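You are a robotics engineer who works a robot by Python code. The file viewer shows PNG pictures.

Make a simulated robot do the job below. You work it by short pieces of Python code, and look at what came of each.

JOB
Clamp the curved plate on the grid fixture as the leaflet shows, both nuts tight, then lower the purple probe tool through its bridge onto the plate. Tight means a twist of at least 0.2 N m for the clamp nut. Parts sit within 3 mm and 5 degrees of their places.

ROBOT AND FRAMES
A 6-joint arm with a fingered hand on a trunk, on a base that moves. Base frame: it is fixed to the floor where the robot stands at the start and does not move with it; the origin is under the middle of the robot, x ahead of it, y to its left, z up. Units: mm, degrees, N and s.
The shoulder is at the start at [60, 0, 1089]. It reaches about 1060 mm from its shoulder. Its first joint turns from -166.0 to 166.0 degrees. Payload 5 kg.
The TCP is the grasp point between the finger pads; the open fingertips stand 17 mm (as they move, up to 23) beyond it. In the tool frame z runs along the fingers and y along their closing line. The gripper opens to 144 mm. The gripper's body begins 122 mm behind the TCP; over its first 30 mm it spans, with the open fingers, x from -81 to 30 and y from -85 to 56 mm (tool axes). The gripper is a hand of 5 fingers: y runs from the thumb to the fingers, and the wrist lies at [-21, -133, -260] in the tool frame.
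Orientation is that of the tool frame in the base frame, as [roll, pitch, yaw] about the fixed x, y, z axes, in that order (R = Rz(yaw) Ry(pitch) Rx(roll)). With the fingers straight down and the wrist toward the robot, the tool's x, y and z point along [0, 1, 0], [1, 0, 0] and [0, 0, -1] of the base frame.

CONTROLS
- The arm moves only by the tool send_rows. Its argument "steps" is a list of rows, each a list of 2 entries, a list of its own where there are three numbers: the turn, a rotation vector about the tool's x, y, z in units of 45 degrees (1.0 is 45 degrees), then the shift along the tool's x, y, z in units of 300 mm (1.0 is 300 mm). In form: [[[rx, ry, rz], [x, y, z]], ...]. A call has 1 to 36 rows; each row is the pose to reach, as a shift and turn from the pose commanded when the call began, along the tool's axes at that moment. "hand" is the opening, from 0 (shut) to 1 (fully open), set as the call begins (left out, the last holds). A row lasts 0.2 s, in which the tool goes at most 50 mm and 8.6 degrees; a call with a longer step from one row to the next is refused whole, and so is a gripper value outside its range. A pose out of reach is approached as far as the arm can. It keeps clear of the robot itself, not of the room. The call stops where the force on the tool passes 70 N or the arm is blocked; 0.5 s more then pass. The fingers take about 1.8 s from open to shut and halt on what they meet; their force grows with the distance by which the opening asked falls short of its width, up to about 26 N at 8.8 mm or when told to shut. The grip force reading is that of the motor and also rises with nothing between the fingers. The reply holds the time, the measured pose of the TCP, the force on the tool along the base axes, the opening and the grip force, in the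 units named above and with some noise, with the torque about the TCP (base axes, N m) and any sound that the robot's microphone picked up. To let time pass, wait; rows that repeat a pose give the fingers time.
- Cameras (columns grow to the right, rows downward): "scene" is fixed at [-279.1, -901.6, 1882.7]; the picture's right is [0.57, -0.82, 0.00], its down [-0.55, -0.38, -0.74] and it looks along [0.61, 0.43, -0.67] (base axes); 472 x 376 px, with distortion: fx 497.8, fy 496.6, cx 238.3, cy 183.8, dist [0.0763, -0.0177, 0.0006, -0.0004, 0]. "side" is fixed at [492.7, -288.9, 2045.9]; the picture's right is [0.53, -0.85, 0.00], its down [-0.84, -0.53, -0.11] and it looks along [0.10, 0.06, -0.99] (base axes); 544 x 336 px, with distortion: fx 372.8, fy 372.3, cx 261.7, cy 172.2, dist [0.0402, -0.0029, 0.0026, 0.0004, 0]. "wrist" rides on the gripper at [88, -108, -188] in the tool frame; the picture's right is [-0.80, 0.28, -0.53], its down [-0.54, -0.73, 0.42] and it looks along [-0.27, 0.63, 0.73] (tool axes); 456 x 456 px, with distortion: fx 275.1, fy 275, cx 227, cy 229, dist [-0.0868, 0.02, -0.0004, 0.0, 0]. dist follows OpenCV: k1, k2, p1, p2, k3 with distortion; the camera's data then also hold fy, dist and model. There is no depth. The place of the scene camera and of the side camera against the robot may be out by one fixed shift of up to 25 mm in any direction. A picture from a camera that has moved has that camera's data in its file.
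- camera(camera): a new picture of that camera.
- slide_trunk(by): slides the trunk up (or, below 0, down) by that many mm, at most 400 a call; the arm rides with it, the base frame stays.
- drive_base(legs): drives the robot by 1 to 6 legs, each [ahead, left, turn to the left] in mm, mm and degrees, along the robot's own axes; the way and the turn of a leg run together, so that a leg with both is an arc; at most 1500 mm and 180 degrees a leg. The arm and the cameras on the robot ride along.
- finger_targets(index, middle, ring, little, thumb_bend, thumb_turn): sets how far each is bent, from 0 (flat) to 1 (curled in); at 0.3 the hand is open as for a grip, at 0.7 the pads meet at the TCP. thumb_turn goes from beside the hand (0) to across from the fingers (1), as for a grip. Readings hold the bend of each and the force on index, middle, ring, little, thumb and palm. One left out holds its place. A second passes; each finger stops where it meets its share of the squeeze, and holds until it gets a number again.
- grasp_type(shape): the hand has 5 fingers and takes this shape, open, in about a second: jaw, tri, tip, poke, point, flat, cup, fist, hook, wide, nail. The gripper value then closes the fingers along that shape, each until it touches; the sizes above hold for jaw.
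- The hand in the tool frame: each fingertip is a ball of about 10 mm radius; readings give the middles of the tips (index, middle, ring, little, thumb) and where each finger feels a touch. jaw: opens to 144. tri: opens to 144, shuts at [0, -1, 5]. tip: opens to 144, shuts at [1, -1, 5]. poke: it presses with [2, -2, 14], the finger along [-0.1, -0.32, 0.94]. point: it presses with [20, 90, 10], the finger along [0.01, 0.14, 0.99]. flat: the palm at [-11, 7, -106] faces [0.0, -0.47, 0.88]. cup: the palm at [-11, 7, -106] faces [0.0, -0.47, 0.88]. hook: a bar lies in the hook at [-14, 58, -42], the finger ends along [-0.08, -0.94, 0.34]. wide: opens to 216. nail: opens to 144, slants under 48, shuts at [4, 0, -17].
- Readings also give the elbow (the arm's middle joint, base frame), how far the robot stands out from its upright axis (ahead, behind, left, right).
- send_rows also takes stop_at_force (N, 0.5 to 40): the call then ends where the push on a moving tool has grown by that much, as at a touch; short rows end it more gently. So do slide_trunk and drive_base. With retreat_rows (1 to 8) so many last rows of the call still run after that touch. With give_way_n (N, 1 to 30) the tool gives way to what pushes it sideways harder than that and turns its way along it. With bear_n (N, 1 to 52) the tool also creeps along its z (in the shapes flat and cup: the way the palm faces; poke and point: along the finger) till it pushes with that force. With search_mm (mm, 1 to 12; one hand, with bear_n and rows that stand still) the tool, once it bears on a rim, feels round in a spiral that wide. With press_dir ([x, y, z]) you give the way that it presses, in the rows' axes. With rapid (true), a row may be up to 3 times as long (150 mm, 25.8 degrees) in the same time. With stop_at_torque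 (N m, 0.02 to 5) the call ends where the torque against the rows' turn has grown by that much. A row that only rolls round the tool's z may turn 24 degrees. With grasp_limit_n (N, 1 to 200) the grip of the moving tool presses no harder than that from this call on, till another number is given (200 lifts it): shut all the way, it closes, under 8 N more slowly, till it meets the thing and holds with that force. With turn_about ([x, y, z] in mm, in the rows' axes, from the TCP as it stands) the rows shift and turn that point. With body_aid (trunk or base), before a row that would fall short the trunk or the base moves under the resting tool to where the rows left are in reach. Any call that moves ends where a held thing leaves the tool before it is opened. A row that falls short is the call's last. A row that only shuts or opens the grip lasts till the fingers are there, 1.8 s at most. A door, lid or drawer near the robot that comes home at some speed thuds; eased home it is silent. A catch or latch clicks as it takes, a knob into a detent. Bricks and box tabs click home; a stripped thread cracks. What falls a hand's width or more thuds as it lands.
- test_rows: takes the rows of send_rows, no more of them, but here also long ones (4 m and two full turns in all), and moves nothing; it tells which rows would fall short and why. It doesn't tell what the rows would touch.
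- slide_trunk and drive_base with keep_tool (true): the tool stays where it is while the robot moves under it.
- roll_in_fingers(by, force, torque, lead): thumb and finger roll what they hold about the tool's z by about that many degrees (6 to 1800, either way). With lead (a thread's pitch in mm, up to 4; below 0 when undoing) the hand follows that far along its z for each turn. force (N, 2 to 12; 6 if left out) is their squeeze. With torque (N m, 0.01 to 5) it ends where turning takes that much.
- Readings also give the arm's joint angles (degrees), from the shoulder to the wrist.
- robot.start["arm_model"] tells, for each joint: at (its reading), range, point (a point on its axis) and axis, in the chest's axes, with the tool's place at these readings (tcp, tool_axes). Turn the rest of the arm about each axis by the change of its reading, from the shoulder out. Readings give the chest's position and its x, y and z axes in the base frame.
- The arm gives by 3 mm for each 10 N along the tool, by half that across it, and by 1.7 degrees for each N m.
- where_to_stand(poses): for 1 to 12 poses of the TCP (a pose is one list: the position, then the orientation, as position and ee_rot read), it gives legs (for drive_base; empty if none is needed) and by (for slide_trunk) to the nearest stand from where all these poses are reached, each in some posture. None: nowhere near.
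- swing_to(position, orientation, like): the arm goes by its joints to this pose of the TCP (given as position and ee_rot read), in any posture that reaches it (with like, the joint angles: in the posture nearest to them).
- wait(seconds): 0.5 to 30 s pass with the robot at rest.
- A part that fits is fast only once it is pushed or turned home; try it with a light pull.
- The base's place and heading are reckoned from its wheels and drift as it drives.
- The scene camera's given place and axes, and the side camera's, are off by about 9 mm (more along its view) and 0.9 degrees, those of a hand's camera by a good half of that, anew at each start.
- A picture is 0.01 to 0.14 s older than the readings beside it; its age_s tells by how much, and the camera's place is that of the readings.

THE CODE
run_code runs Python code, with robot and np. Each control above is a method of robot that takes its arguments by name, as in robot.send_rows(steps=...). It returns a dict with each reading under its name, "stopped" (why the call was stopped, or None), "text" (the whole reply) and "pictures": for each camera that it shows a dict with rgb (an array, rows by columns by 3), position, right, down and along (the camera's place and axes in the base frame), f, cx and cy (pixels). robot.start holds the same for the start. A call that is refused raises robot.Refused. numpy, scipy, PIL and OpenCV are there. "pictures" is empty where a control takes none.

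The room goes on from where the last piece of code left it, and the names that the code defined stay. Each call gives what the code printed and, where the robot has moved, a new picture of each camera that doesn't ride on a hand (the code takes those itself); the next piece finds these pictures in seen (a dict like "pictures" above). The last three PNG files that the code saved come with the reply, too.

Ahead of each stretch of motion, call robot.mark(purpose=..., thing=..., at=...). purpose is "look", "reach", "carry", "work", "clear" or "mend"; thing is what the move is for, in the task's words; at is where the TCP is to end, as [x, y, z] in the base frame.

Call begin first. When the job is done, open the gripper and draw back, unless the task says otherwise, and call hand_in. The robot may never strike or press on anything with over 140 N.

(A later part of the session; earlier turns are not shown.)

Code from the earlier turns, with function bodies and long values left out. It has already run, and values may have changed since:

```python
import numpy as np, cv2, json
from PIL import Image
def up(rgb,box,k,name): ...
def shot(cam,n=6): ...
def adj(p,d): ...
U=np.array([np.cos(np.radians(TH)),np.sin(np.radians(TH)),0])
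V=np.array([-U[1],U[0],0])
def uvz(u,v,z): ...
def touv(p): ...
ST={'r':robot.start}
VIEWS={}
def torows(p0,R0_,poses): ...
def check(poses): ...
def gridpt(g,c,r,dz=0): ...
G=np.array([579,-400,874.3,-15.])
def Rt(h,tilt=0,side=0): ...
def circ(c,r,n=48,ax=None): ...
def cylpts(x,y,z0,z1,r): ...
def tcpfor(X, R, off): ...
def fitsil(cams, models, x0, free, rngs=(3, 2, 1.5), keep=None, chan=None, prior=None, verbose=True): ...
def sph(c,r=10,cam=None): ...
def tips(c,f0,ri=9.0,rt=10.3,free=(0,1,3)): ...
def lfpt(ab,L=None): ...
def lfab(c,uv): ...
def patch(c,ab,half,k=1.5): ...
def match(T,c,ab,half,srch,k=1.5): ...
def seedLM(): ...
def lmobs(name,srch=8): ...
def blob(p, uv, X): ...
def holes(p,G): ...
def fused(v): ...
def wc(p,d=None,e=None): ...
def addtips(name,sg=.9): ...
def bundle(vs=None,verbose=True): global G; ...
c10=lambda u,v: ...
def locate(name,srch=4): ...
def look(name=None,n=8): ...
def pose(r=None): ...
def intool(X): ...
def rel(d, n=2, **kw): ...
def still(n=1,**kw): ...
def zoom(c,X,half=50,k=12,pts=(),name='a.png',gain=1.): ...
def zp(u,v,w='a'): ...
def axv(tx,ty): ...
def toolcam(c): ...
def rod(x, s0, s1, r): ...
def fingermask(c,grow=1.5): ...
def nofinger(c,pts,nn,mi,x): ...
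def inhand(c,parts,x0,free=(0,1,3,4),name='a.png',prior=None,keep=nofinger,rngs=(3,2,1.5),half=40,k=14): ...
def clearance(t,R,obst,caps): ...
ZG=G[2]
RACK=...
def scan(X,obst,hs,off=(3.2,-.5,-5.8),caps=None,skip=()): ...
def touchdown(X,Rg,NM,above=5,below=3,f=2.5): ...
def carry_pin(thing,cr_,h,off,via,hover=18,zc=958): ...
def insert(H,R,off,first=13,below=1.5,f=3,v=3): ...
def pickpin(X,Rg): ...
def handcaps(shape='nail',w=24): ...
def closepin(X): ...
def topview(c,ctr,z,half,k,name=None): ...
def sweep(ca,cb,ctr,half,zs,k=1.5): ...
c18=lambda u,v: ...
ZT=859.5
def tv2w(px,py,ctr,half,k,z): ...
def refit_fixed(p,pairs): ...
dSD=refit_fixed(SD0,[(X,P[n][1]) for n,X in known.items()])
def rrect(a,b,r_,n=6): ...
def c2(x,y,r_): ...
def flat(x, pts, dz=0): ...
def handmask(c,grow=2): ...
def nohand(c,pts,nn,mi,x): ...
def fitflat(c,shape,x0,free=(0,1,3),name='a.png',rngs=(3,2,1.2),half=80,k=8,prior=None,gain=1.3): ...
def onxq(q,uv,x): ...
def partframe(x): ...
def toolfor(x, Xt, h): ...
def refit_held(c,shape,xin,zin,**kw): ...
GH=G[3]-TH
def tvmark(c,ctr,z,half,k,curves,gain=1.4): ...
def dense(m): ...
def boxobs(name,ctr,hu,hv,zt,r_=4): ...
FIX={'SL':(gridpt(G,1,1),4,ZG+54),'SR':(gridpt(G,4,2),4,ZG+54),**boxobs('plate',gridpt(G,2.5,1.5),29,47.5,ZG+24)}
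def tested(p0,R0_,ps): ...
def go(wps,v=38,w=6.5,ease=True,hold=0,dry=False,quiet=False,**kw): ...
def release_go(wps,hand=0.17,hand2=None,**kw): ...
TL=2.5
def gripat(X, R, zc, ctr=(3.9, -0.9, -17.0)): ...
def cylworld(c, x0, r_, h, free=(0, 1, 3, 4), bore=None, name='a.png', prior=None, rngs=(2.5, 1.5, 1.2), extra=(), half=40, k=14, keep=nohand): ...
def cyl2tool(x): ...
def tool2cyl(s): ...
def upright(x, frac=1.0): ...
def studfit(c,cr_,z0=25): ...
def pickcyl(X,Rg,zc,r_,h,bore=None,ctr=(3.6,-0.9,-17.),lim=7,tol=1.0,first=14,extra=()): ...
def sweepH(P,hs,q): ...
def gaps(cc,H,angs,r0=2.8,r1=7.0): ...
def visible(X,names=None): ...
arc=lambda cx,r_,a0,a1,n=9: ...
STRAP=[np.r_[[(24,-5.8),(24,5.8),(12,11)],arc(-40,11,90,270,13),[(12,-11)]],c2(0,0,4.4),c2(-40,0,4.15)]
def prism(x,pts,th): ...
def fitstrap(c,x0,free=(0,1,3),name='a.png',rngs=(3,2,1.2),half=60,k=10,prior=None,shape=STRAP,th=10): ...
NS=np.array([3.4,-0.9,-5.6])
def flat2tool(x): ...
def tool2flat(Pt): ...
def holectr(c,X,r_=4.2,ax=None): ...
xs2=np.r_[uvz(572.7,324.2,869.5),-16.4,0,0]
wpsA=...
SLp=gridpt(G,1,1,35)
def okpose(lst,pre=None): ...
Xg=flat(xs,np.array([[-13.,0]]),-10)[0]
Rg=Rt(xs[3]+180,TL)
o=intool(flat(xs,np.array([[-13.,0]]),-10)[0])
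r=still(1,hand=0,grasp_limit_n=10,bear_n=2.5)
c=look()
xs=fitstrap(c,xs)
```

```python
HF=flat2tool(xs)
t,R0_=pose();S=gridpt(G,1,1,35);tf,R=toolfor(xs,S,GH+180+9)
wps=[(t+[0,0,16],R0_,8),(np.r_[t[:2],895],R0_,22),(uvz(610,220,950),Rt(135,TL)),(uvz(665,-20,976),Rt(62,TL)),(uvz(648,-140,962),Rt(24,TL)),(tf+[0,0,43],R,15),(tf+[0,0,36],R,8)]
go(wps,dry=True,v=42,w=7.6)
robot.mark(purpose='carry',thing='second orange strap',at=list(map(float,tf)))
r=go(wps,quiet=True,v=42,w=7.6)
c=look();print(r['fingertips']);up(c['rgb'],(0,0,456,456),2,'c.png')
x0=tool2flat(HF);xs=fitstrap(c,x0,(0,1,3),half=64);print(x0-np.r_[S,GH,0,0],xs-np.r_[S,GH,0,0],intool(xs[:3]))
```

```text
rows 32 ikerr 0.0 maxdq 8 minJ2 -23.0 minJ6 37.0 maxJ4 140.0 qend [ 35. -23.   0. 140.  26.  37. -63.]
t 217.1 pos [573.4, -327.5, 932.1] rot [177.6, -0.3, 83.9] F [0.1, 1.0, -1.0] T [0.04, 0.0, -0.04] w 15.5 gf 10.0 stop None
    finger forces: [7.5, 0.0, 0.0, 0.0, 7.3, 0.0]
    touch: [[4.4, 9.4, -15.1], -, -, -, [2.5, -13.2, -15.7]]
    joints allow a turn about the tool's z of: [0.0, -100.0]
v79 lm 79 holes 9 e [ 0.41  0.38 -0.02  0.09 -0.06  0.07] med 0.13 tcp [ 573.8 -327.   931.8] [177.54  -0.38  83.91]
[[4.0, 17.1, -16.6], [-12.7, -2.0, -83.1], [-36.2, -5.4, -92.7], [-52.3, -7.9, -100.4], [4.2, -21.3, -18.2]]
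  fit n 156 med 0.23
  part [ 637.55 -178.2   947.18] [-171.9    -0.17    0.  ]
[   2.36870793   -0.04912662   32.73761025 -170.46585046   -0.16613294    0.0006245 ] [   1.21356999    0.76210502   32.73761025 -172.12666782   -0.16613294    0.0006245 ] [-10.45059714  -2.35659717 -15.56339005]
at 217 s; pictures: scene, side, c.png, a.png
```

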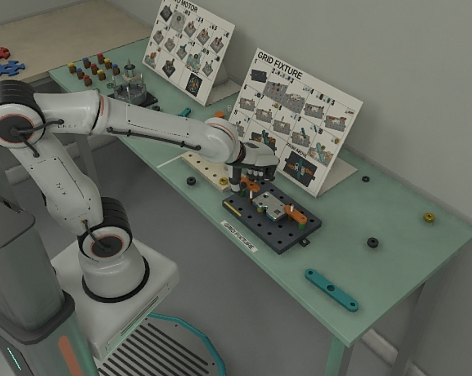

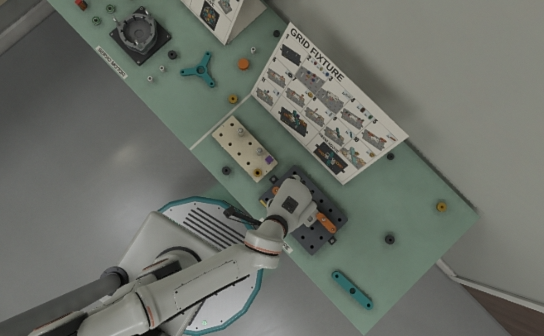

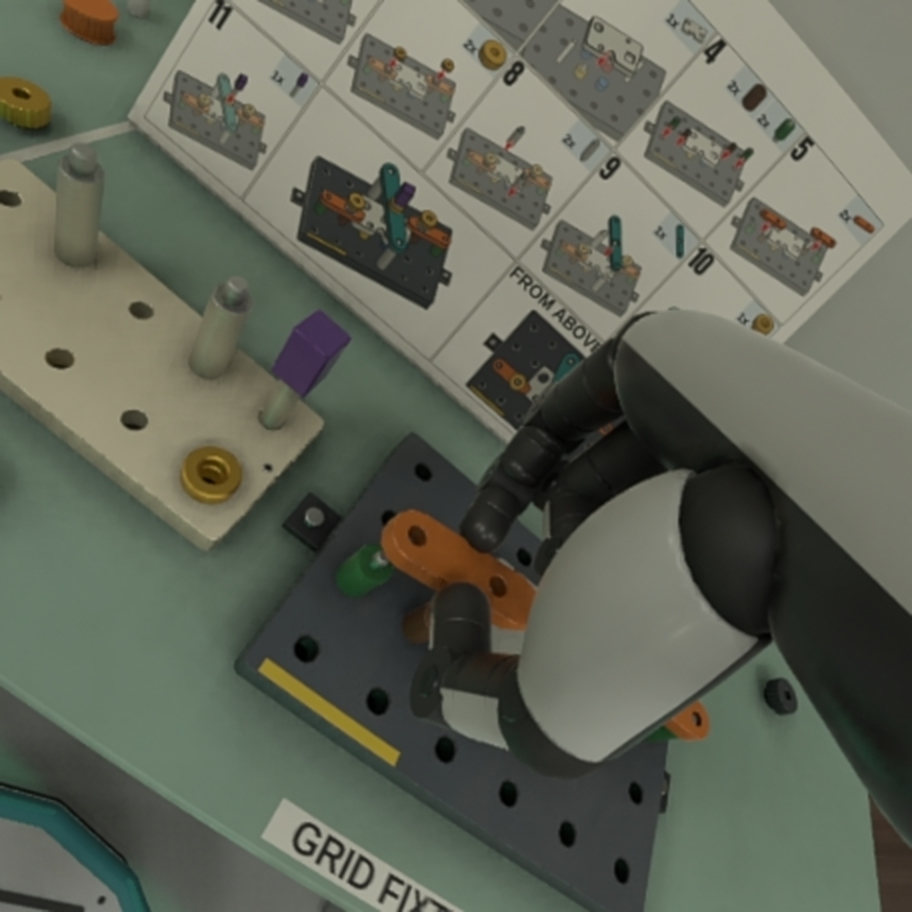

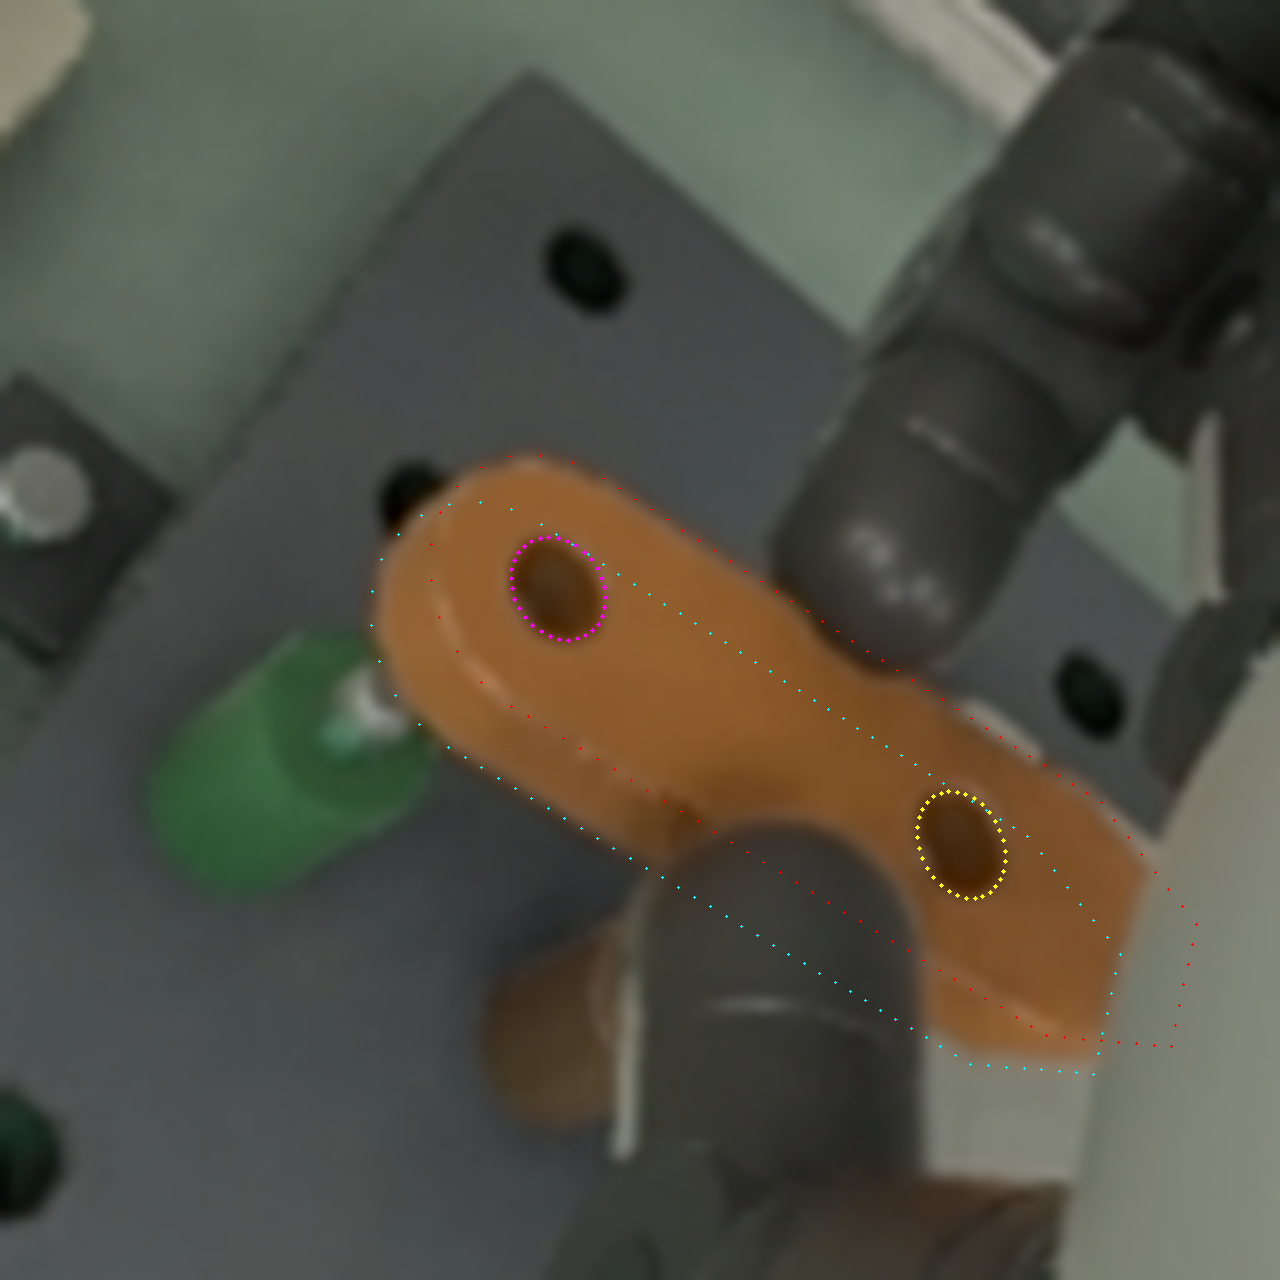

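```python
c=look(n=16);t,R=pose()
Pm=intool(xs[:3]);Pe=intool(flat(xs,np.array([[-40.,0]]))[0])
for n in ('v78','v80'):
    cc=wc(VIEWS[n]);t_,R_=cc['tcp']
    print(n,[(R_.T@(holectr(cc,t_+R_@P_)[:3]-t_)).round(2) for P_ in (Pm,Pe)],tips(cc,np.array(cc['r']['fingertips'])).round(2).tolist())
ca=wc(VIEWS['v78']);ta,Ra=ca['tcp'];xa0=np.r_[uvz(574.82,323.81,869.5),-16.56,0,0]
for fr in ((0,1,3,4),(0,1,3,4,5),(0,1,2,3,4,5)):
    xa=fitstrap(ca,xa0,fr,name=None,rngs=(2,1.2,1.2));xb=fitstrap(c,xs,fr,name=None,rngs=(2,1.2,1.2))
    print(fr,(Ra.T@(xa[:3]-ta)).round(2),(R.T@(xb[:3]-t)).round(2),(Ra.T@(flat(xa,np.array([[-40.,0]]))[0]-ta)).round(2),(R.T@(flat(xb,np.array([[-40.,0]]))[0]-t)).round(2))
```

```text
v80 lm 79 holes 9 e [ 0.41  0.38 -0.02  0.09 -0.06  0.07] med 0.13 tcp [ 573.8 -327.   931.8] [177.54  -0.38  83.91]
v78 [array([-10.86,  -1.13, -15.51]), array([ 29.38,  -1.89, -15.39])] [[4.25, 16.69, -16.6, 9.23], [3.54, -21.6, -17.9, 10.99]]
v80 [array([-10.2 ,  -2.34, -15.56]), array([ 29.66,  -2.03, -15.4 ])] [[4.43, 16.5, -16.6, 9.24], [3.68, -20.82, -18.2, 10.2]]
  fit n 157 med 0.23
  part [574.83 323.76 869.5 ] [-16.4   -0.31   0.  ]
  fit n 159 med 0.23
  part [ 637.38 -178.01  947.18] [-171.49   -1.21    0.  ]
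(0, 1, 3, 4) [-11.08  -1.14 -15.52] [-10.23  -2.49 -15.57] [ 28.91  -1.85 -15.61] [ 29.77  -2.19 -16.14]
  fit n 158 med 0.18
  part [574.77 323.6  869.5 ] [-15.87  -0.98   2.27]
  fit n 161 med 0.13
  part [ 637.53 -177.88  947.18] [-170.8    -1.71    2.43]
(0, 1, 3, 4, 5) [-10.92  -1.13 -15.51] [-10.13  -2.32 -15.56] [ 29.07  -2.19 -16.1 ] [ 29.88  -2.48 -16.5 ]
  fit n 158 med 0.18
  part [574.63 323.81 869.21] [-16.04  -0.72   2.  ]
  fit n 161 med 0.14
  part [ 637.21 -177.67  947.66] [-170.51   -2.12    2.87]
(0, 1, 2, 3, 4, 5) [-11.08  -0.96 -15.21] [ -9.86  -2.59 -16.05] [ 28.91  -1.9  -15.6 ] [ 30.14  -2.95 -17.28]
at 217 s; pictures: none, as the robot has not moved
```

```python
Pm=np.array([-10.65,-1.85,-14.75]);Pe=np.array([29.5,-1.8,-15.0])
ex=(Pm-Pe)/np.linalg.norm(Pm-Pe);ey=HF[2]-HF[0];ey-=ex*(ex@ey);ey/=np.linalg.norm(ey)
HF=np.array([Pm,Pm+ex,Pm+ey]);xs=tool2flat(HF);print(xs-np.r_[S,GH,0,0])
tf,Rn=toolfor(xs,S,GH+180+8);print(tf-t)
r=go([(tf+[0,0,31],Rn,1.2),(tf+[0,0,24],Rn,2.4),(tf+[0,0,20],Rn,4)],ease=False,stop_at_force=2,quiet=True)
c=look();x0=tool2flat(HF);print(x0-np.r_[S,GH,0,0])
if not r['stopped']:
    tf,Rn=toolfor(x0,S,GH+180)
    r=go([(tf+[0,0,9],Rn,4)],w=3,ease=False,stop_at_force=2.5,quiet=True)
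    c=look();x0=tool2flat(HF);print(x0-np.r_[S,GH,0,0])
zoom(c,x0[:3]+V*13,64,10,[flat(x0,p_) for p_ in STRAP],'a.png',1.3)
E0=flat(x0,np.array([[-40.,0]]))[0];e=holectr(c,E0);Hh=gridpt(G,0,1);print(e[:3]-Hh,e[3],E0-Hh,intool(e[:3]))
```

```text
[   1.73112839    0.51144552   31.94730241 -171.37418525   -0.74094668    0.01290211]
[ -1.636556    -0.74004748 -32.084538  ]
t 218.7 pos [571.5, -327.7, 919.8] rot [177.6, 0.2, 82.9] F [0.3, 0.0, -1.9] T [-0.01, -0.01, 0.01] w 14.9 gf 9.8 stop None
    finger forces: [7.4, 0.0, 0.0, 0.1, 7.4, 0.0]
    touch: [[4.0, 9.0, -15.3], -, -, -, [3.5, -13.3, -15.2]]
    joints allow a turn about the tool's z of: [0.0, -100.0]
v81 lm 72 holes 7 e [ 0.34  0.48  0.05 -0.02  0.03  0.04] med 0.15 tcp [ 572.2 -327.7  920.1] [177.62   0.27  82.89]
[  -0.04850292   -0.00893946   20.35247175 -172.39235564   -0.08489315    0.09232783]
t 219.7 pos [572.5, -329.3, 908.0] rot [177.5, 0.2, 75.3] F [-0.8, 0.9, -1.3] T [0.01, 0.0, -0.01] w 14.9 gf 10.0 stop None
    finger forces: [7.4, 0.0, 0.0, 0.0, 7.2, 0.0]
    touch: [[4.0, 9.7, -15.7], -, -, -, [2.6, -13.3, -15.2]]
    joints allow a turn about the tool's z of: [0.0, 0.0]
v82 lm 60 holes 5 e [ 0.01  1.16  0.33 -0.01 -0.03  0.03] med 0.13 tcp [ 573.4 -328.1  908.8] [177.46   0.2   75.31]
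[  -0.21218507    0.17390997    9.03440445 -179.96796361   -0.15501066   -0.07029118]
[-0.94516435  0.35578192 44.14262256] 3.9583892666556824 [-0.23381291  0.17960714 44.14262256] [ 29.33941595  -2.53224602 -15.03147245]
at 220 s; pictures: scene, side, a.png
```

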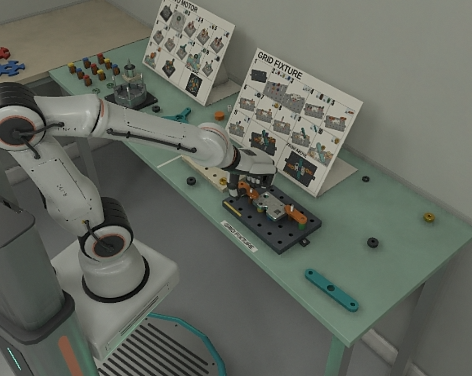

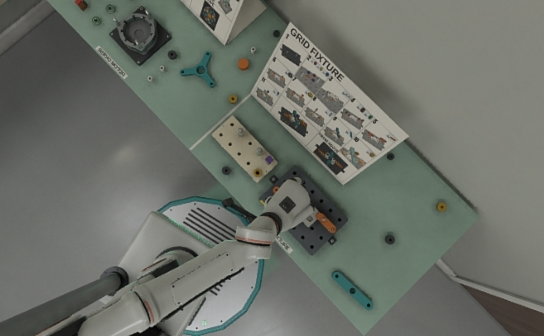

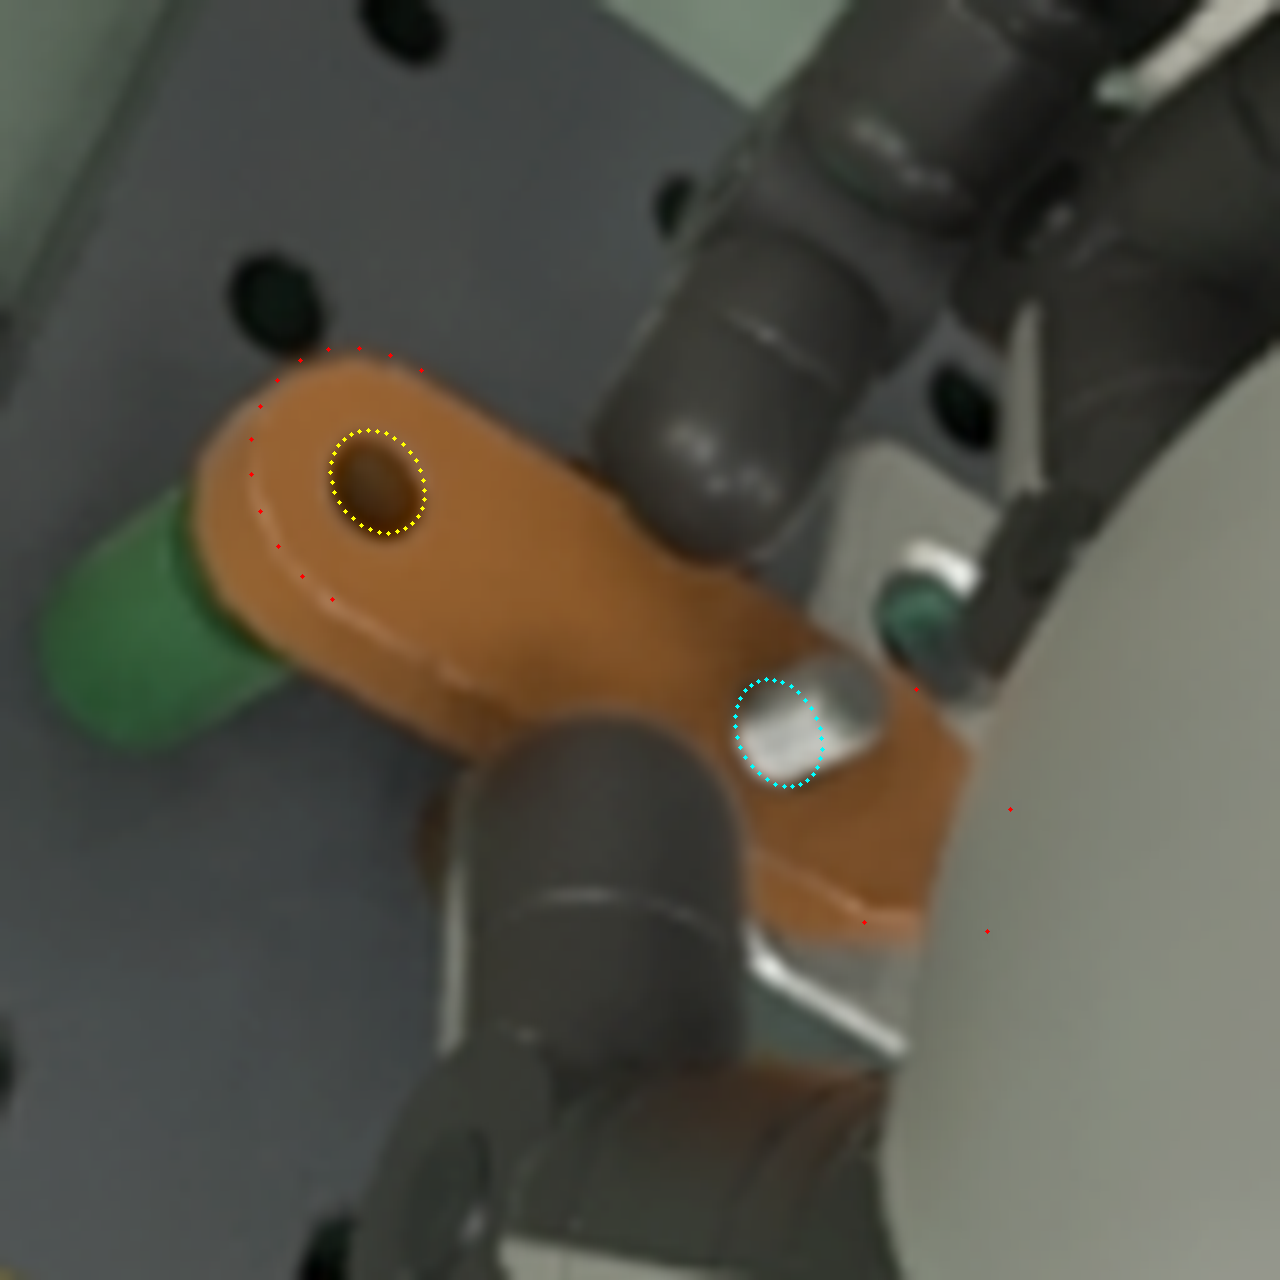

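```python
tf,Rn=toolfor(x0,S,GH+180-1.1)
r=go([(tf+[0,0,7.5],Rn,2),(tf+[0,0,-1.5],Rn,3)],w=3,ease=False,stop_at_force=3,quiet=True)
c=look();x0=tool2flat(HF);print(x0-np.r_[S,GH,0,0]);zoom(c,x0[:3]+V*13,64,10,[flat(np.r_[S,GH+180,0,0],p_) for p_ in STRAP],'a.png',1.3)
```

```text
t 221.3 pos [574.0, -328.8, 899.7] rot [177.5, 0.4, 74.2] F [0.4, -1.1, -1.2] T [-0.01, -0.04, 0.03] w 15.0 gf 10.2 stop stopped in row 4: the force on the tool changed by as much as was asked; the commanded pose now lies on the row's line, as far along as the tool got
    finger forces: [7.4, 0.0, 0.0, 0.0, 7.4, 0.0]
    touch: [[3.8, 9.2, -13.2], -, -, -, [3.0, -12.8, -15.0]]
    joints allow a turn about the tool's z of: [0.0, 0.0]
    stopped in row 4: the force on the tool changed by as much as was asked; the commanded pose now lies on the row's line, as far along as the tool got
v83 lm 59 holes 6 e [ 0.06  0.68  0.01  0.06 -0.    0.14] med 0.13 tcp [ 574.  -328.5  900. ] [177.44   0.35  74.36]
[  0.27447766  -0.09662065   0.27032943 179.07711879  -0.00674982  -0.08927764]
at 221 s; pictures: scene, side, a.png
```

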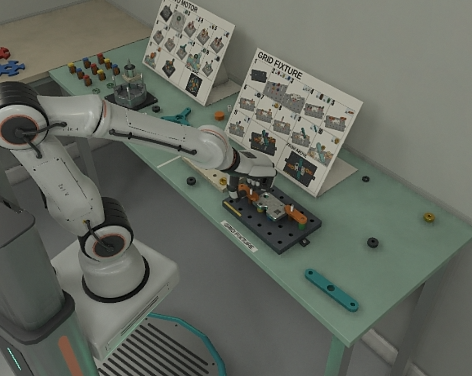

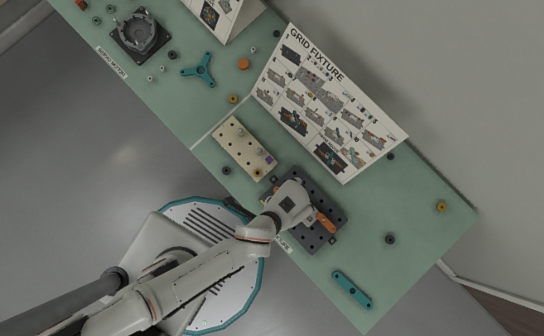

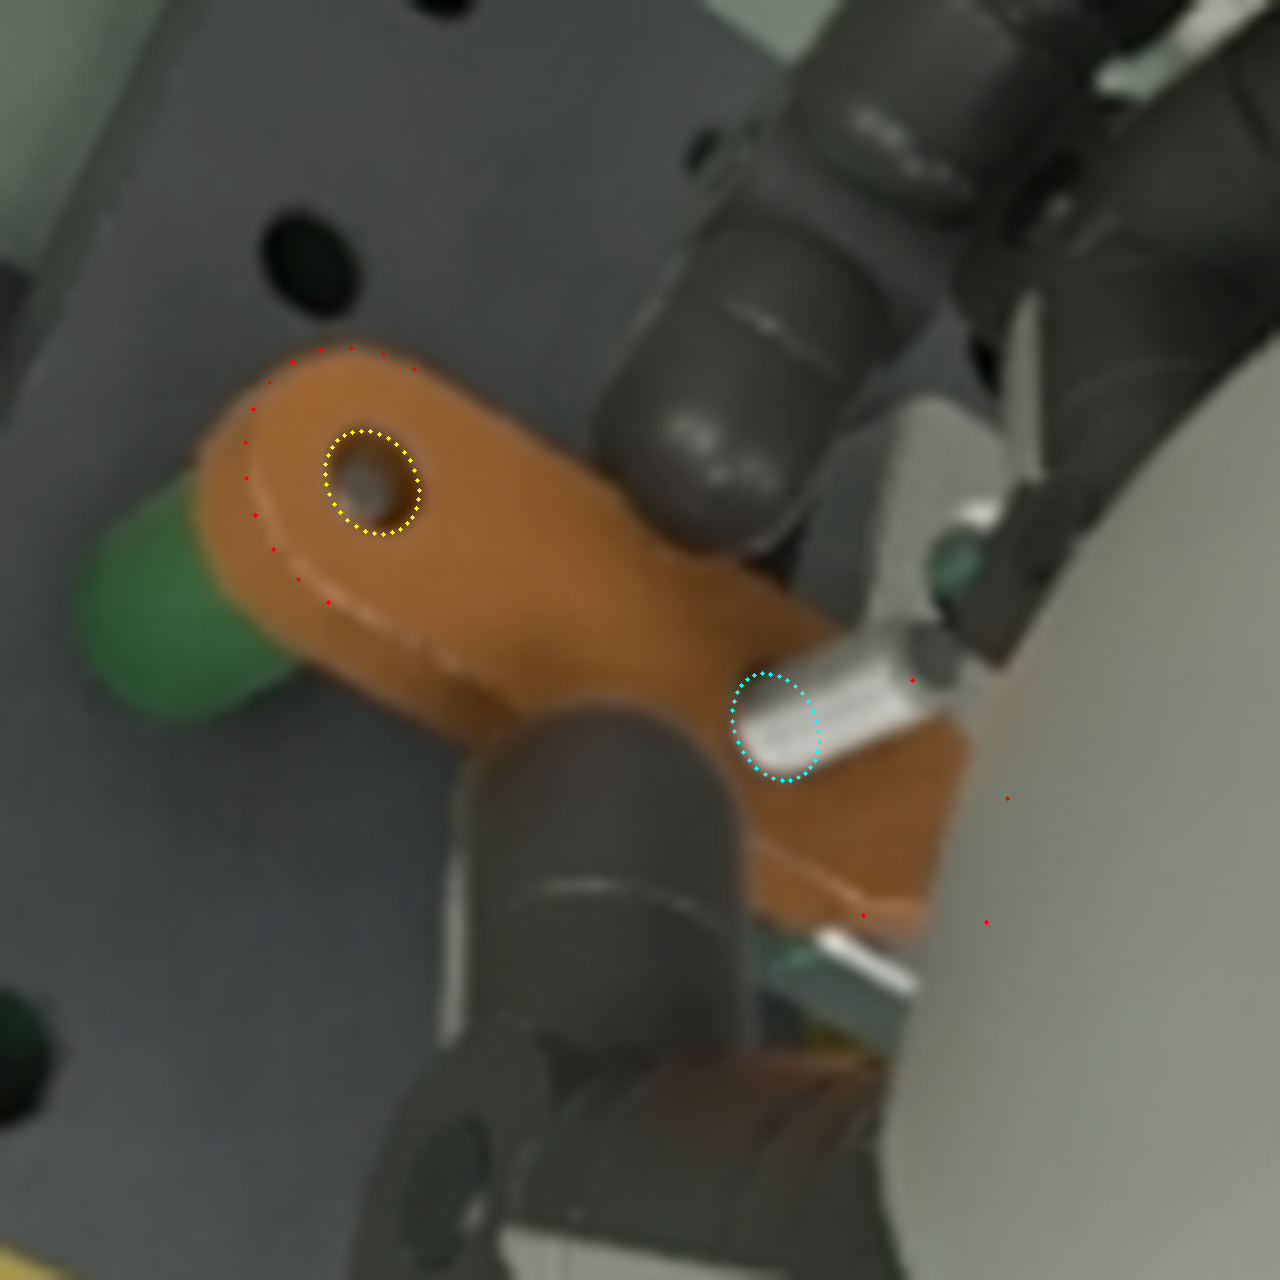

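```python
for nm,X in (('w1',uvz(983.1,-309.8,863)),('w2',uvz(998,239,863)),('n1',uvz(738.9,170.4,872)),('n2',uvz(980,-528.5,872))):
    print(nm,sorted(visible(X),key=lambda a:a[1])[:12])
def strip(X,names,half=16,k=12,name='a.png',gain=1.5,pts=()):
    ims=[]
    for n in names:
        zoom(wc(VIEWS[n]),X,half,k,pts,name,gain);ims.append(np.array(Image.open(name)))
    Image.fromarray(np.concatenate(ims,1)).save(name)
strip(uvz(983.1,-309.8,863),['v32','v69','v71','v72'],name='a.png')
strip(uvz(998,239,863),['v53','v54'],name='b.png')
strip(uvz(738.9,170.4,872),['v53','v58','v56','v80'],half=20,k=10,name='c.png')
```

```text
w1 [('v49', 229, [187, 227]), ('v50', 229, [187, 227]), ('v48', 249, [171, 242]), ('v31', 323, [249, 185]), ('v70', 384, [111, 30]), ('v71', 384, [111, 29]), ('v30', 386, [211, 215]), ('v69', 395, [110, 47]), ('v34', 398, [303, 164]), ('v32', 400, [290, 178]), ('v35', 401, [301, 168]), ('v33', 408, [293, 172])]
w2 [('v59', 517, [319, 162]), ('v60', 517, [319, 162]), ('v58', 530, [306, 169]), ('v54', 548, [301, 130]), ('v55', 548, [301, 130]), ('v53', 560, [289, 139]), ('v3', 634, [77, 87]), ('v57', 656, [249, 51]), ('v56', 662, [243, 59])]
n1 [('v13', 205, [24, 227]), ('v12', 206, [24, 228]), ('v6', 214, [85, 212]), ('v7', 214, [85, 212]), ('v5', 219, [84, 219]), ('v11', 219, [27, 235]), ('v8', 249, [78, 233]), ('v4', 279, [78, 254]), ('v59', 282, [239, 216]), ('v60', 282, [239, 216]), ('v58', 302, [224, 227]), ('v54', 315, [209, 152])]
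n2 [('v70', 429, [268, 110]), ('v71', 429, [268, 110]), ('v69', 437, [262, 122]), ('v1', 768, [338, 190]), ('v16', 775, [256, 16]), ('v18', 780, [284, 32]), ('v19', 784, [295, 41]), ('v20', 784, [295, 40]), ('v12', 819, [299, 38]), ('v13', 819, [299, 38]), ('v11', 824, [295, 43]), ('v43', 853, [283, 27])]
at 221 s; pictures: a.png, b.png, c.png
```

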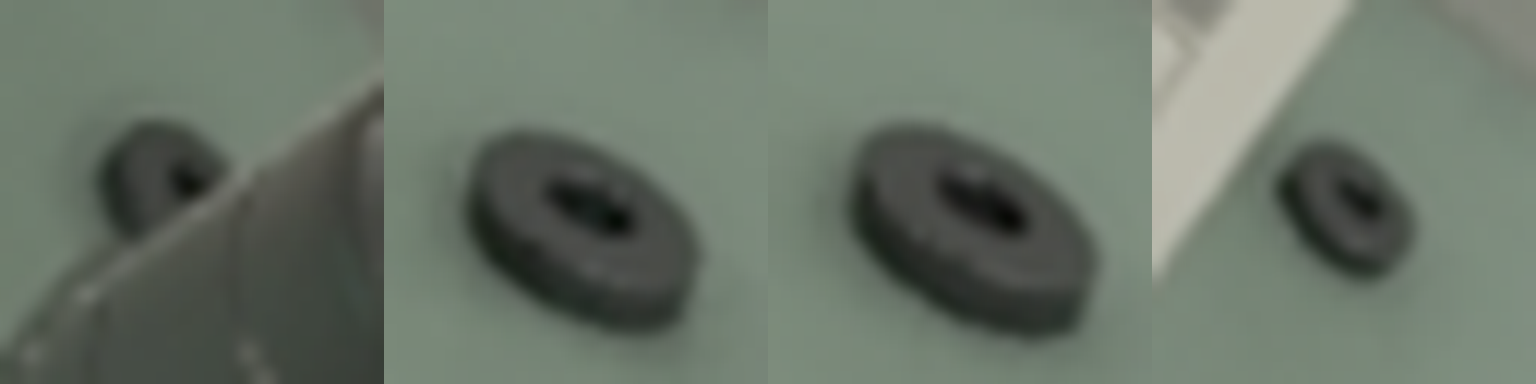

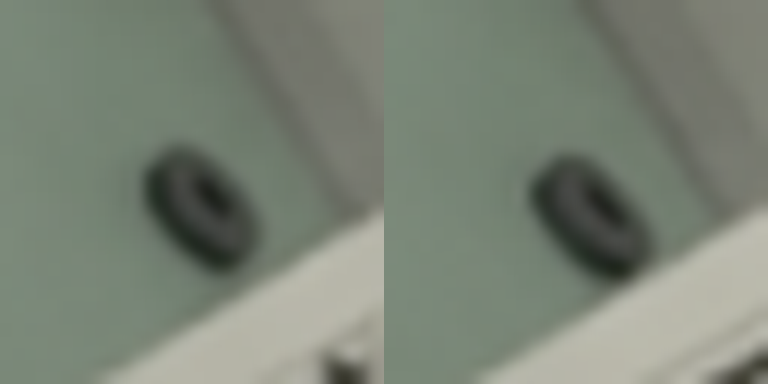

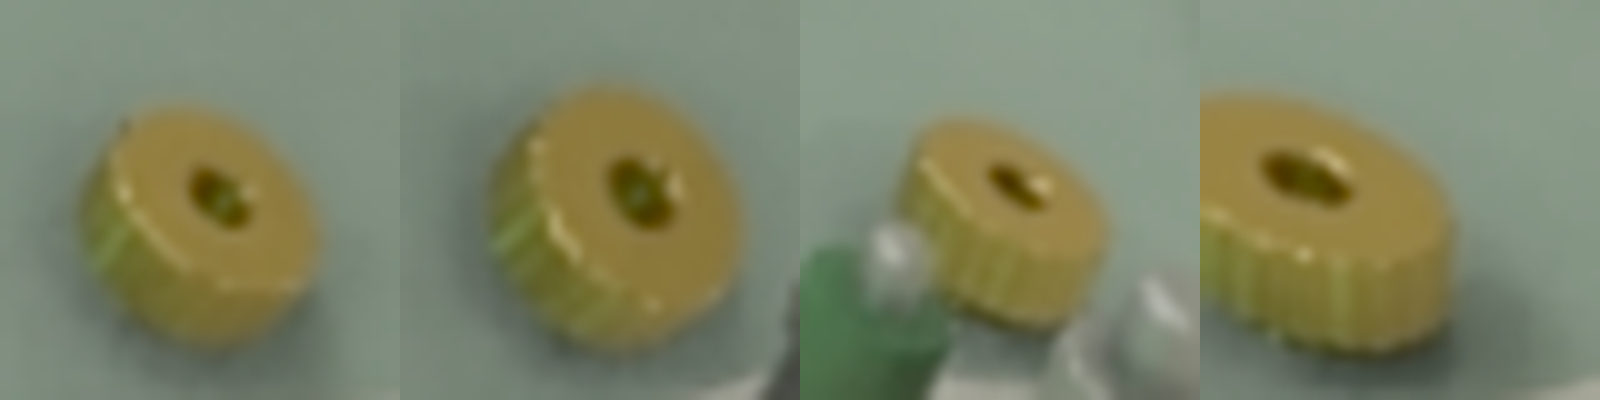

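```python
def ringfit(names,X,r_,h,bore,free=(0,1,2,3,4),z0=None,name='a.png',half=16,k=12):
    z0=ZT if z0 is None else z0
    ms=[lambda x:cylpts(x[0],x[1],z0,z0+x[2],x[3]),lambda x:circ(np.r_[x[:2],z0+x[2]],x[3]),lambda x:circ(np.r_[x[:2],z0+x[2]],x[4])]
    x=fitsil([wc(VIEWS[n]) for n in names],ms,[X[0],X[1],h,r_,bore],free,rngs=(3,2,1.2),keep=nohand)
    print(touv(np.r_[x[:2],z0]).round(2),x[2:].round(2))
    if name: strip(np.r_[x[:2],z0+x[2]/2],names,half,k,name,pts=[m(x) for m in ms[::2]])
    return x
W1=ringfit(['v49','v48','v31','v69','v72'],uvz(983.1,-309.8,0),11,5,4.4,name='a.png',half=20,k=9)
W2=ringfit(['v53','v54','v56'],uvz(998,239,0),W1[3],W1[2],W1[4],free=(0,1),name=None)
N1=ringfit(['v6','v5','v4','v53','v58'],uvz(738.9,170.4,0),14,14,4,name='b.png',half=26,k=7)
N2=ringfit(['v69','v70'],uvz(980,-528.5,0),N1[3],N1[2],N1[4],free=(0,1),name=None)
up(VIEWS['v49']['rgb'],(0,0,456,456),2,'c.png')
```

```text
fit n 790 med 0.28
[ 980.38 -310.67  859.5 ] [ 4.71 11.03  4.1 ]
  fit n 267 med 0.19
[999.01 237.96 859.5 ] [ 4.71 11.03  4.1 ]
  fit n 1033 med 0.24
[739.12 170.17 859.5 ] [15.28 13.69  4.3 ]
  fit n 293 med 0.22
[ 978.42 -528.77  859.5 ] [15.28 13.69  4.3 ]
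at 221 s; pictures: a.png, b.png, c.png
```

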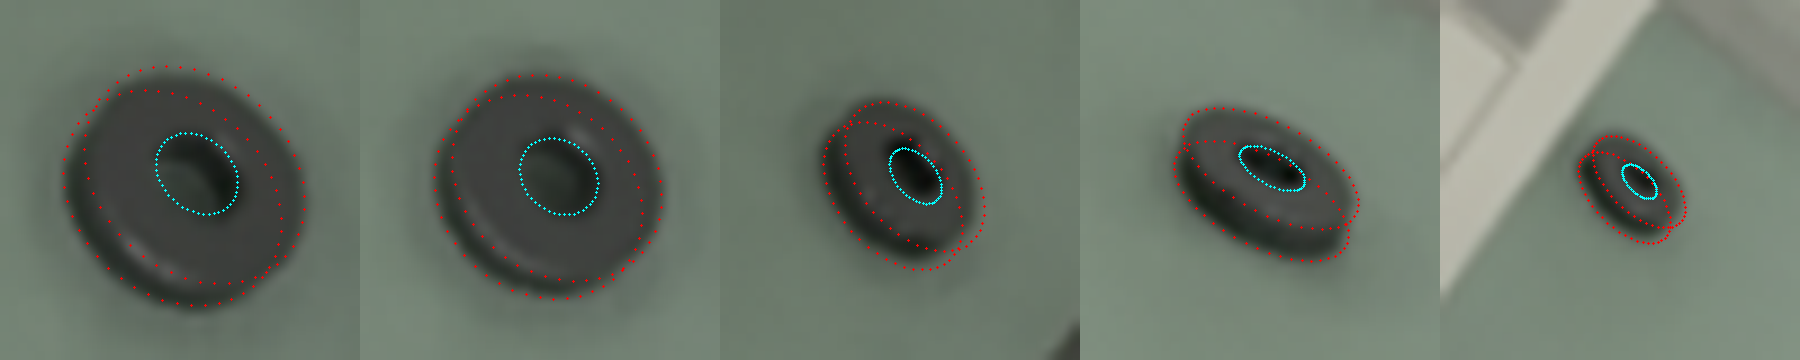

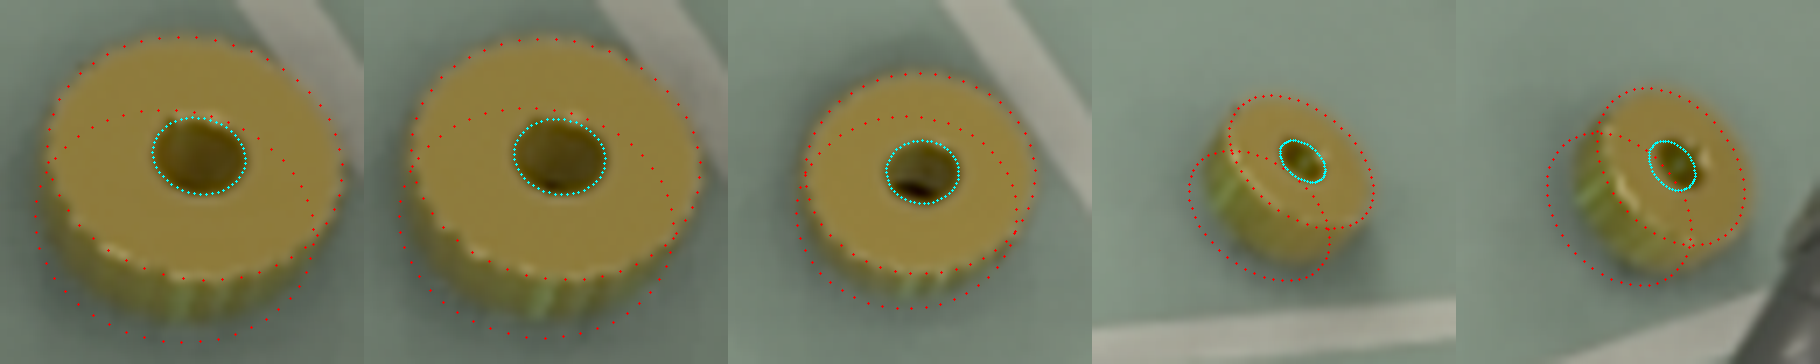

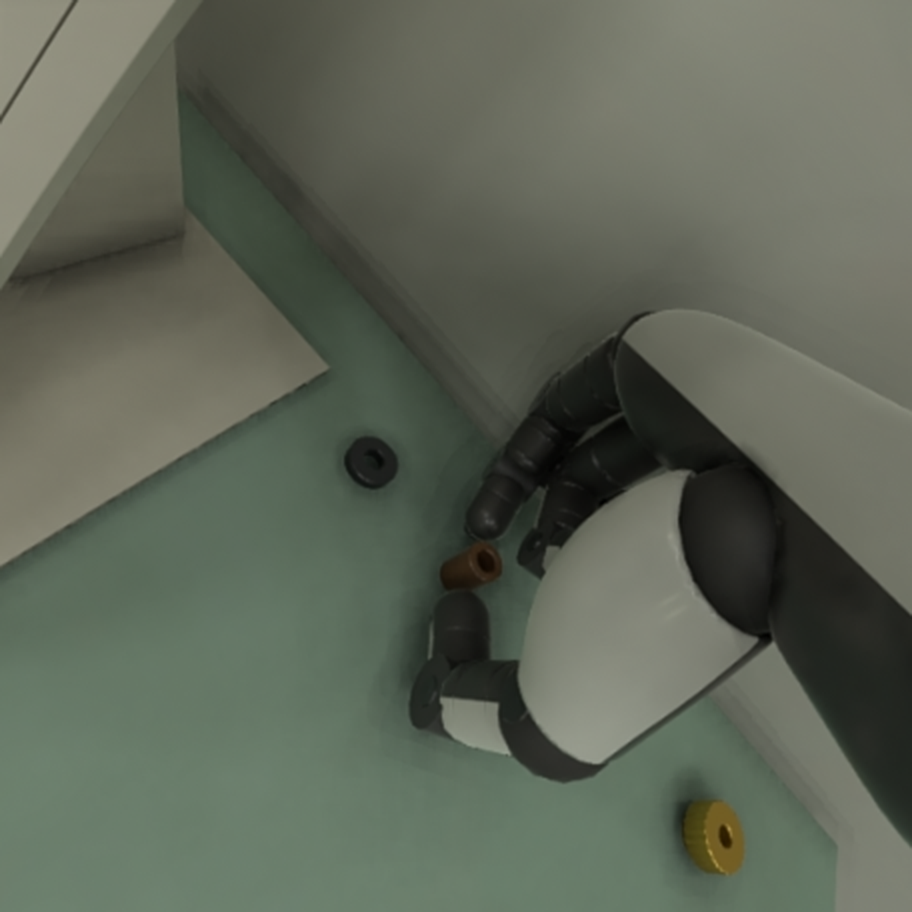

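```python
print(touv(wc(VIEWS['v49'])['tcp'][0]),VIEWS['v49']['r']['ee_rot'])
# rectified views onto the floor plane, right of the table
ims=[]
for n in ('v69','v72','v61'):
    ims.append(topview(wc(VIEWS[n]),(1050,-1000),0,300,1.0))
sd=adj(shot('side',10),dSD);ims.append(topview(sd,(1050,-1000),0,300,1.0))
im=np.concatenate(ims,1).copy()
im=(255*(im/255.)**.7).astype(np.uint8)
for u in (1000,1050,1100,1150): im[int(1350-u),::4]=(255,0,0)
Image.fromarray(im).save('a.png')
```

```text
[ 977.71654174 -371.78272259  856.92797136] [177.8, -0.1, 95.0]
at 221 s; pictures: none, as the robot has not moved
```

View /workdir/runs/start0/a.png

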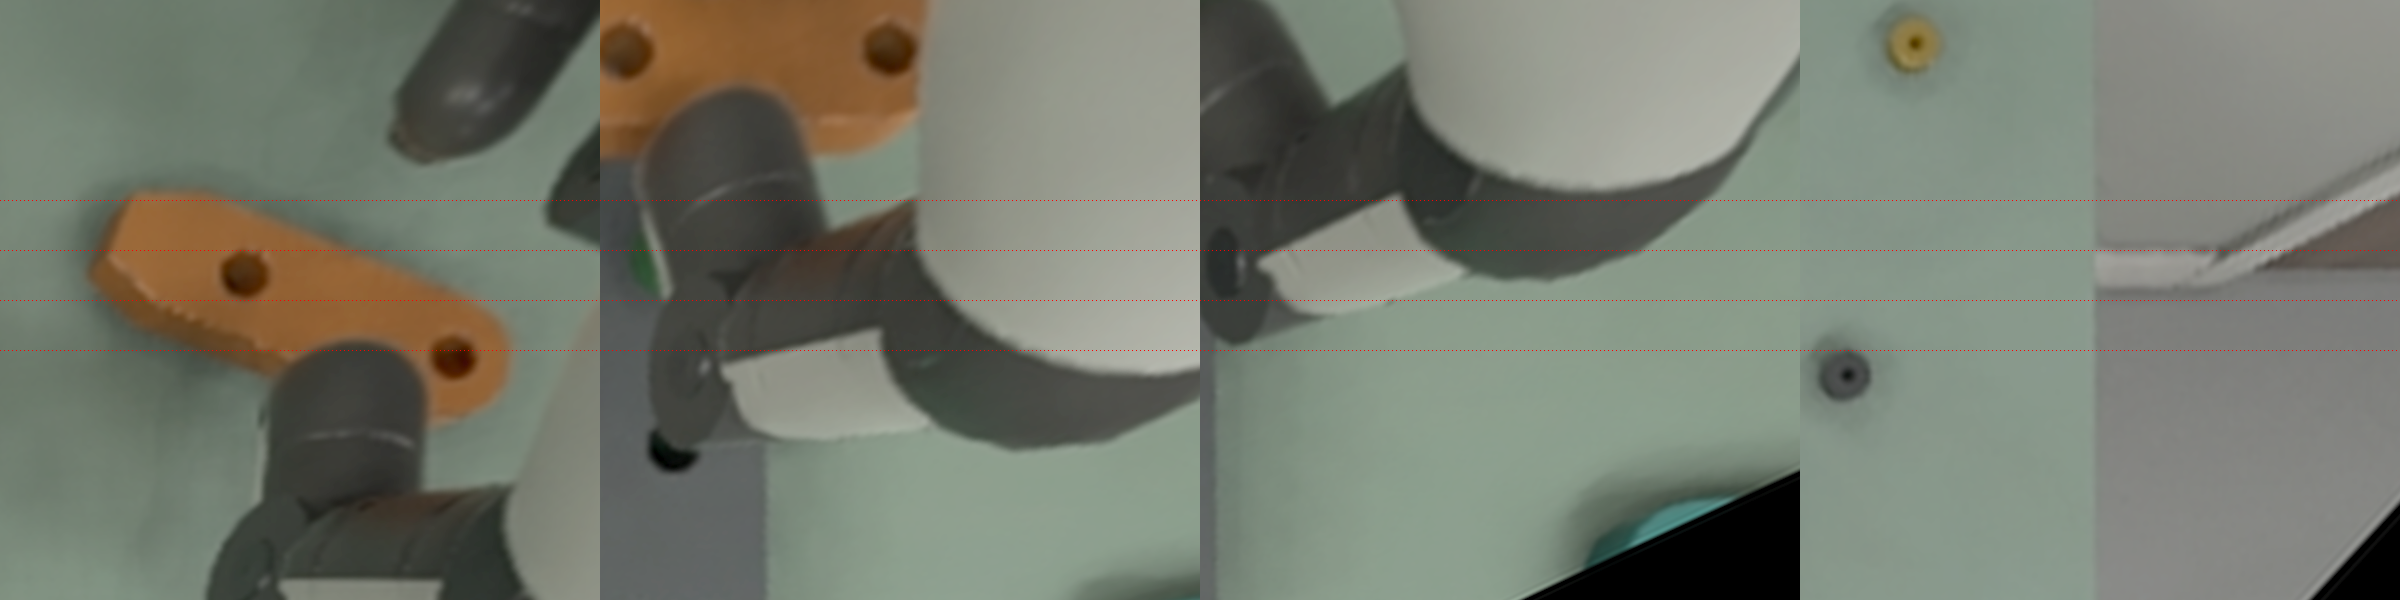

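```python
def bodypts(w=32):
    P_=[np.c_[np.linspace(a,b,5),np.full(5,r_)] for a,b,r_ in handcaps('nail',w)]
    P_.append(np.array([(6,63,-58,11),(5,44,-105,14),(-18,45,-105,14),(-52,39,-105,14),(-66,30,-105,14),(10,20,-140,24),(-58,10,-140,24),(10,-30,-170,24),(-58,-30,-170,24),(0,-60,-150,32),(-20,-80,-200,42),(-21,-110,-235,48),(-21,-133,-260,55),
      (88,-108,-188,28),(60,-110,-205,14),(30,-112,-220,14)],float))
    return np.concatenate(P_)
def boarddist(P_,u0,v0,v1):
    q=np.c_[P_[:,:3]@U,P_[:,:3]@V,P_[:,2]];a=np.array([u0,ZT]);d=np.array([147,265.5]);L=np.linalg.norm(d);d=d/L
    s=np.clip((q[:,[0,2]]-a)@d,0,L);e=q[:,[0,2]]-a-np.outer(s,d);dv=np.maximum(0,np.maximum(v0-q[:,1],q[:,1]-v1))
    return np.sqrt((e**2).sum(1)+dv**2)-P_[:,3]-4
def room(ps,w=32,verbose=True):
    B_=bodypts(w);out=[]
    for t,R in ps:
        P_=np.c_[t+B_[:,:3]@R.T,B_[:,3]]
        d1=boarddist(P_,807,-269,150);d2=boarddist(P_,848,325,745);wl=1073-(P_[:,:3]@U+P_[:,3])
        out.append((d1.min(),d2.min(),wl.min(),d1.argmin()-len(B_),d2.argmin()-len(B_),wl.argmin()-len(B_)))
    out=np.array(out)
    if verbose: print('leaf1',out[:,0].min().round(),'row',out[:,0].argmin(),out[out[:,0].argmin(),3],'leaf2',out[:,1].min().round(),out[out[:,1].argmin(),4],'wall',out[:,2].min().round(),out[out[:,2].argmin(),5])
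    return out
def pathclear(ps,obst,w=32):
    best={}
    for t,R in ps:
        for k_,v_ in clearance(t,R,obst,handcaps('nail',w)).items(): best[k_]=min(best.get(k_,1e9),v_)
    print([(k_,best[k_]) for k_ in sorted(best,key=best.get)[:4]])
for h in (10,15,20,25,30,35,40):
    for W in (W1,W2):
        Rg=Rt(h,TL);tf=tcpfor(np.r_[W[:2],ZT],Rg,NS);print(h,end=' ');room([(tf,Rg),(tf+[0,0,20],Rg),(tf+[0,0,50],Rg)])
```

```text
10 leaf1 14.0 row 0 -3.0 leaf2 546.0 -3.0 wall 21.0 -16.0
10 leaf1 4.0 row 0 -6.0 leaf2 38.0 -3.0 wall 3.0 -16.0
15 leaf1 19.0 row 0 -3.0 leaf2 558.0 -3.0 wall 23.0 -16.0
15 leaf1 -3.0 row 1 -6.0 leaf2 46.0 -3.0 wall 4.0 -16.0
20 leaf1 22.0 row 0 -3.0 leaf2 570.0 -3.0 wall 25.0 -16.0
20 leaf1 -12.0 row 0 -5.0 leaf2 55.0 -3.0 wall 6.0 -16.0
25 leaf1 26.0 row 2 -9.0 leaf2 583.0 -3.0 wall 22.0 -17.0
25 leaf1 -22.0 row 0 -5.0 leaf2 63.0 -11.0 wall 3.0 -17.0
30 leaf1 29.0 row 2 -9.0 leaf2 595.0 -3.0 wall 18.0 -17.0
30 leaf1 -30.0 row 0 -5.0 leaf2 62.0 -11.0 wall -0.0 -17.0
35 leaf1 32.0 row 2 -9.0 leaf2 593.0 -16.0 wall 15.0 -17.0
35 leaf1 -38.0 row 0 -5.0 leaf2 60.0 -11.0 wall -3.0 -17.0
40 leaf1 35.0 row 2 -9.0 leaf2 588.0 -16.0 wall 13.0 -17.0
40 leaf1 -45.0 row 0 -5.0 leaf2 59.0 -11.0 wall -6.0 -17.0
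at 221 s; pictures: none, as the robot has not moved
```

```python
for nm,cr_,sg in (('stL',(1,1),1),('stR',(4,2),-1)):
    for i,s_ in enumerate(np.linspace(-14,40,10)): FIX[nm+str(i)]=(gridpt(G,*cr_)+V*s_*sg,11,ZG+35)
t,R=pose();X=np.r_[W1[:2],ZT];Rg=Rt(22,TL);tf=tcpfor(X,Rg,NS)
wps=[(t+[0,0,14],R,7),(t+[1,0,30],Rt(4,TL),16),(uvz(660,-195,950),Rt(12,TL)),(uvz(770,-350,945),Rt(20,TL)),(uvz(890,-368,915),Rg),(tf+V*-14-U*8+[0,0,26],Rg,25),(tf+[0,0,14],Rg,12)]
ps=go(wps,dry=True);room(ps);pathclear(ps[3:],{**FIX,**RACK})
```

```text
rows 20 ikerr 0.0 maxdq 18 minJ2 -23.0 minJ6 23.0 maxJ4 144.0 qend [ 38.  46.   0.  63.  23.  56. -81.]
leaf1 30.0 row 19 -3.0 leaf2 505.0 -16.0 wall 24.0 -17.0
[('SL', 16.3), ('SR', 22.1), ('stL4', 24.7), ('stL5', 24.8)]
at 221 s; pictures: scene, side
```

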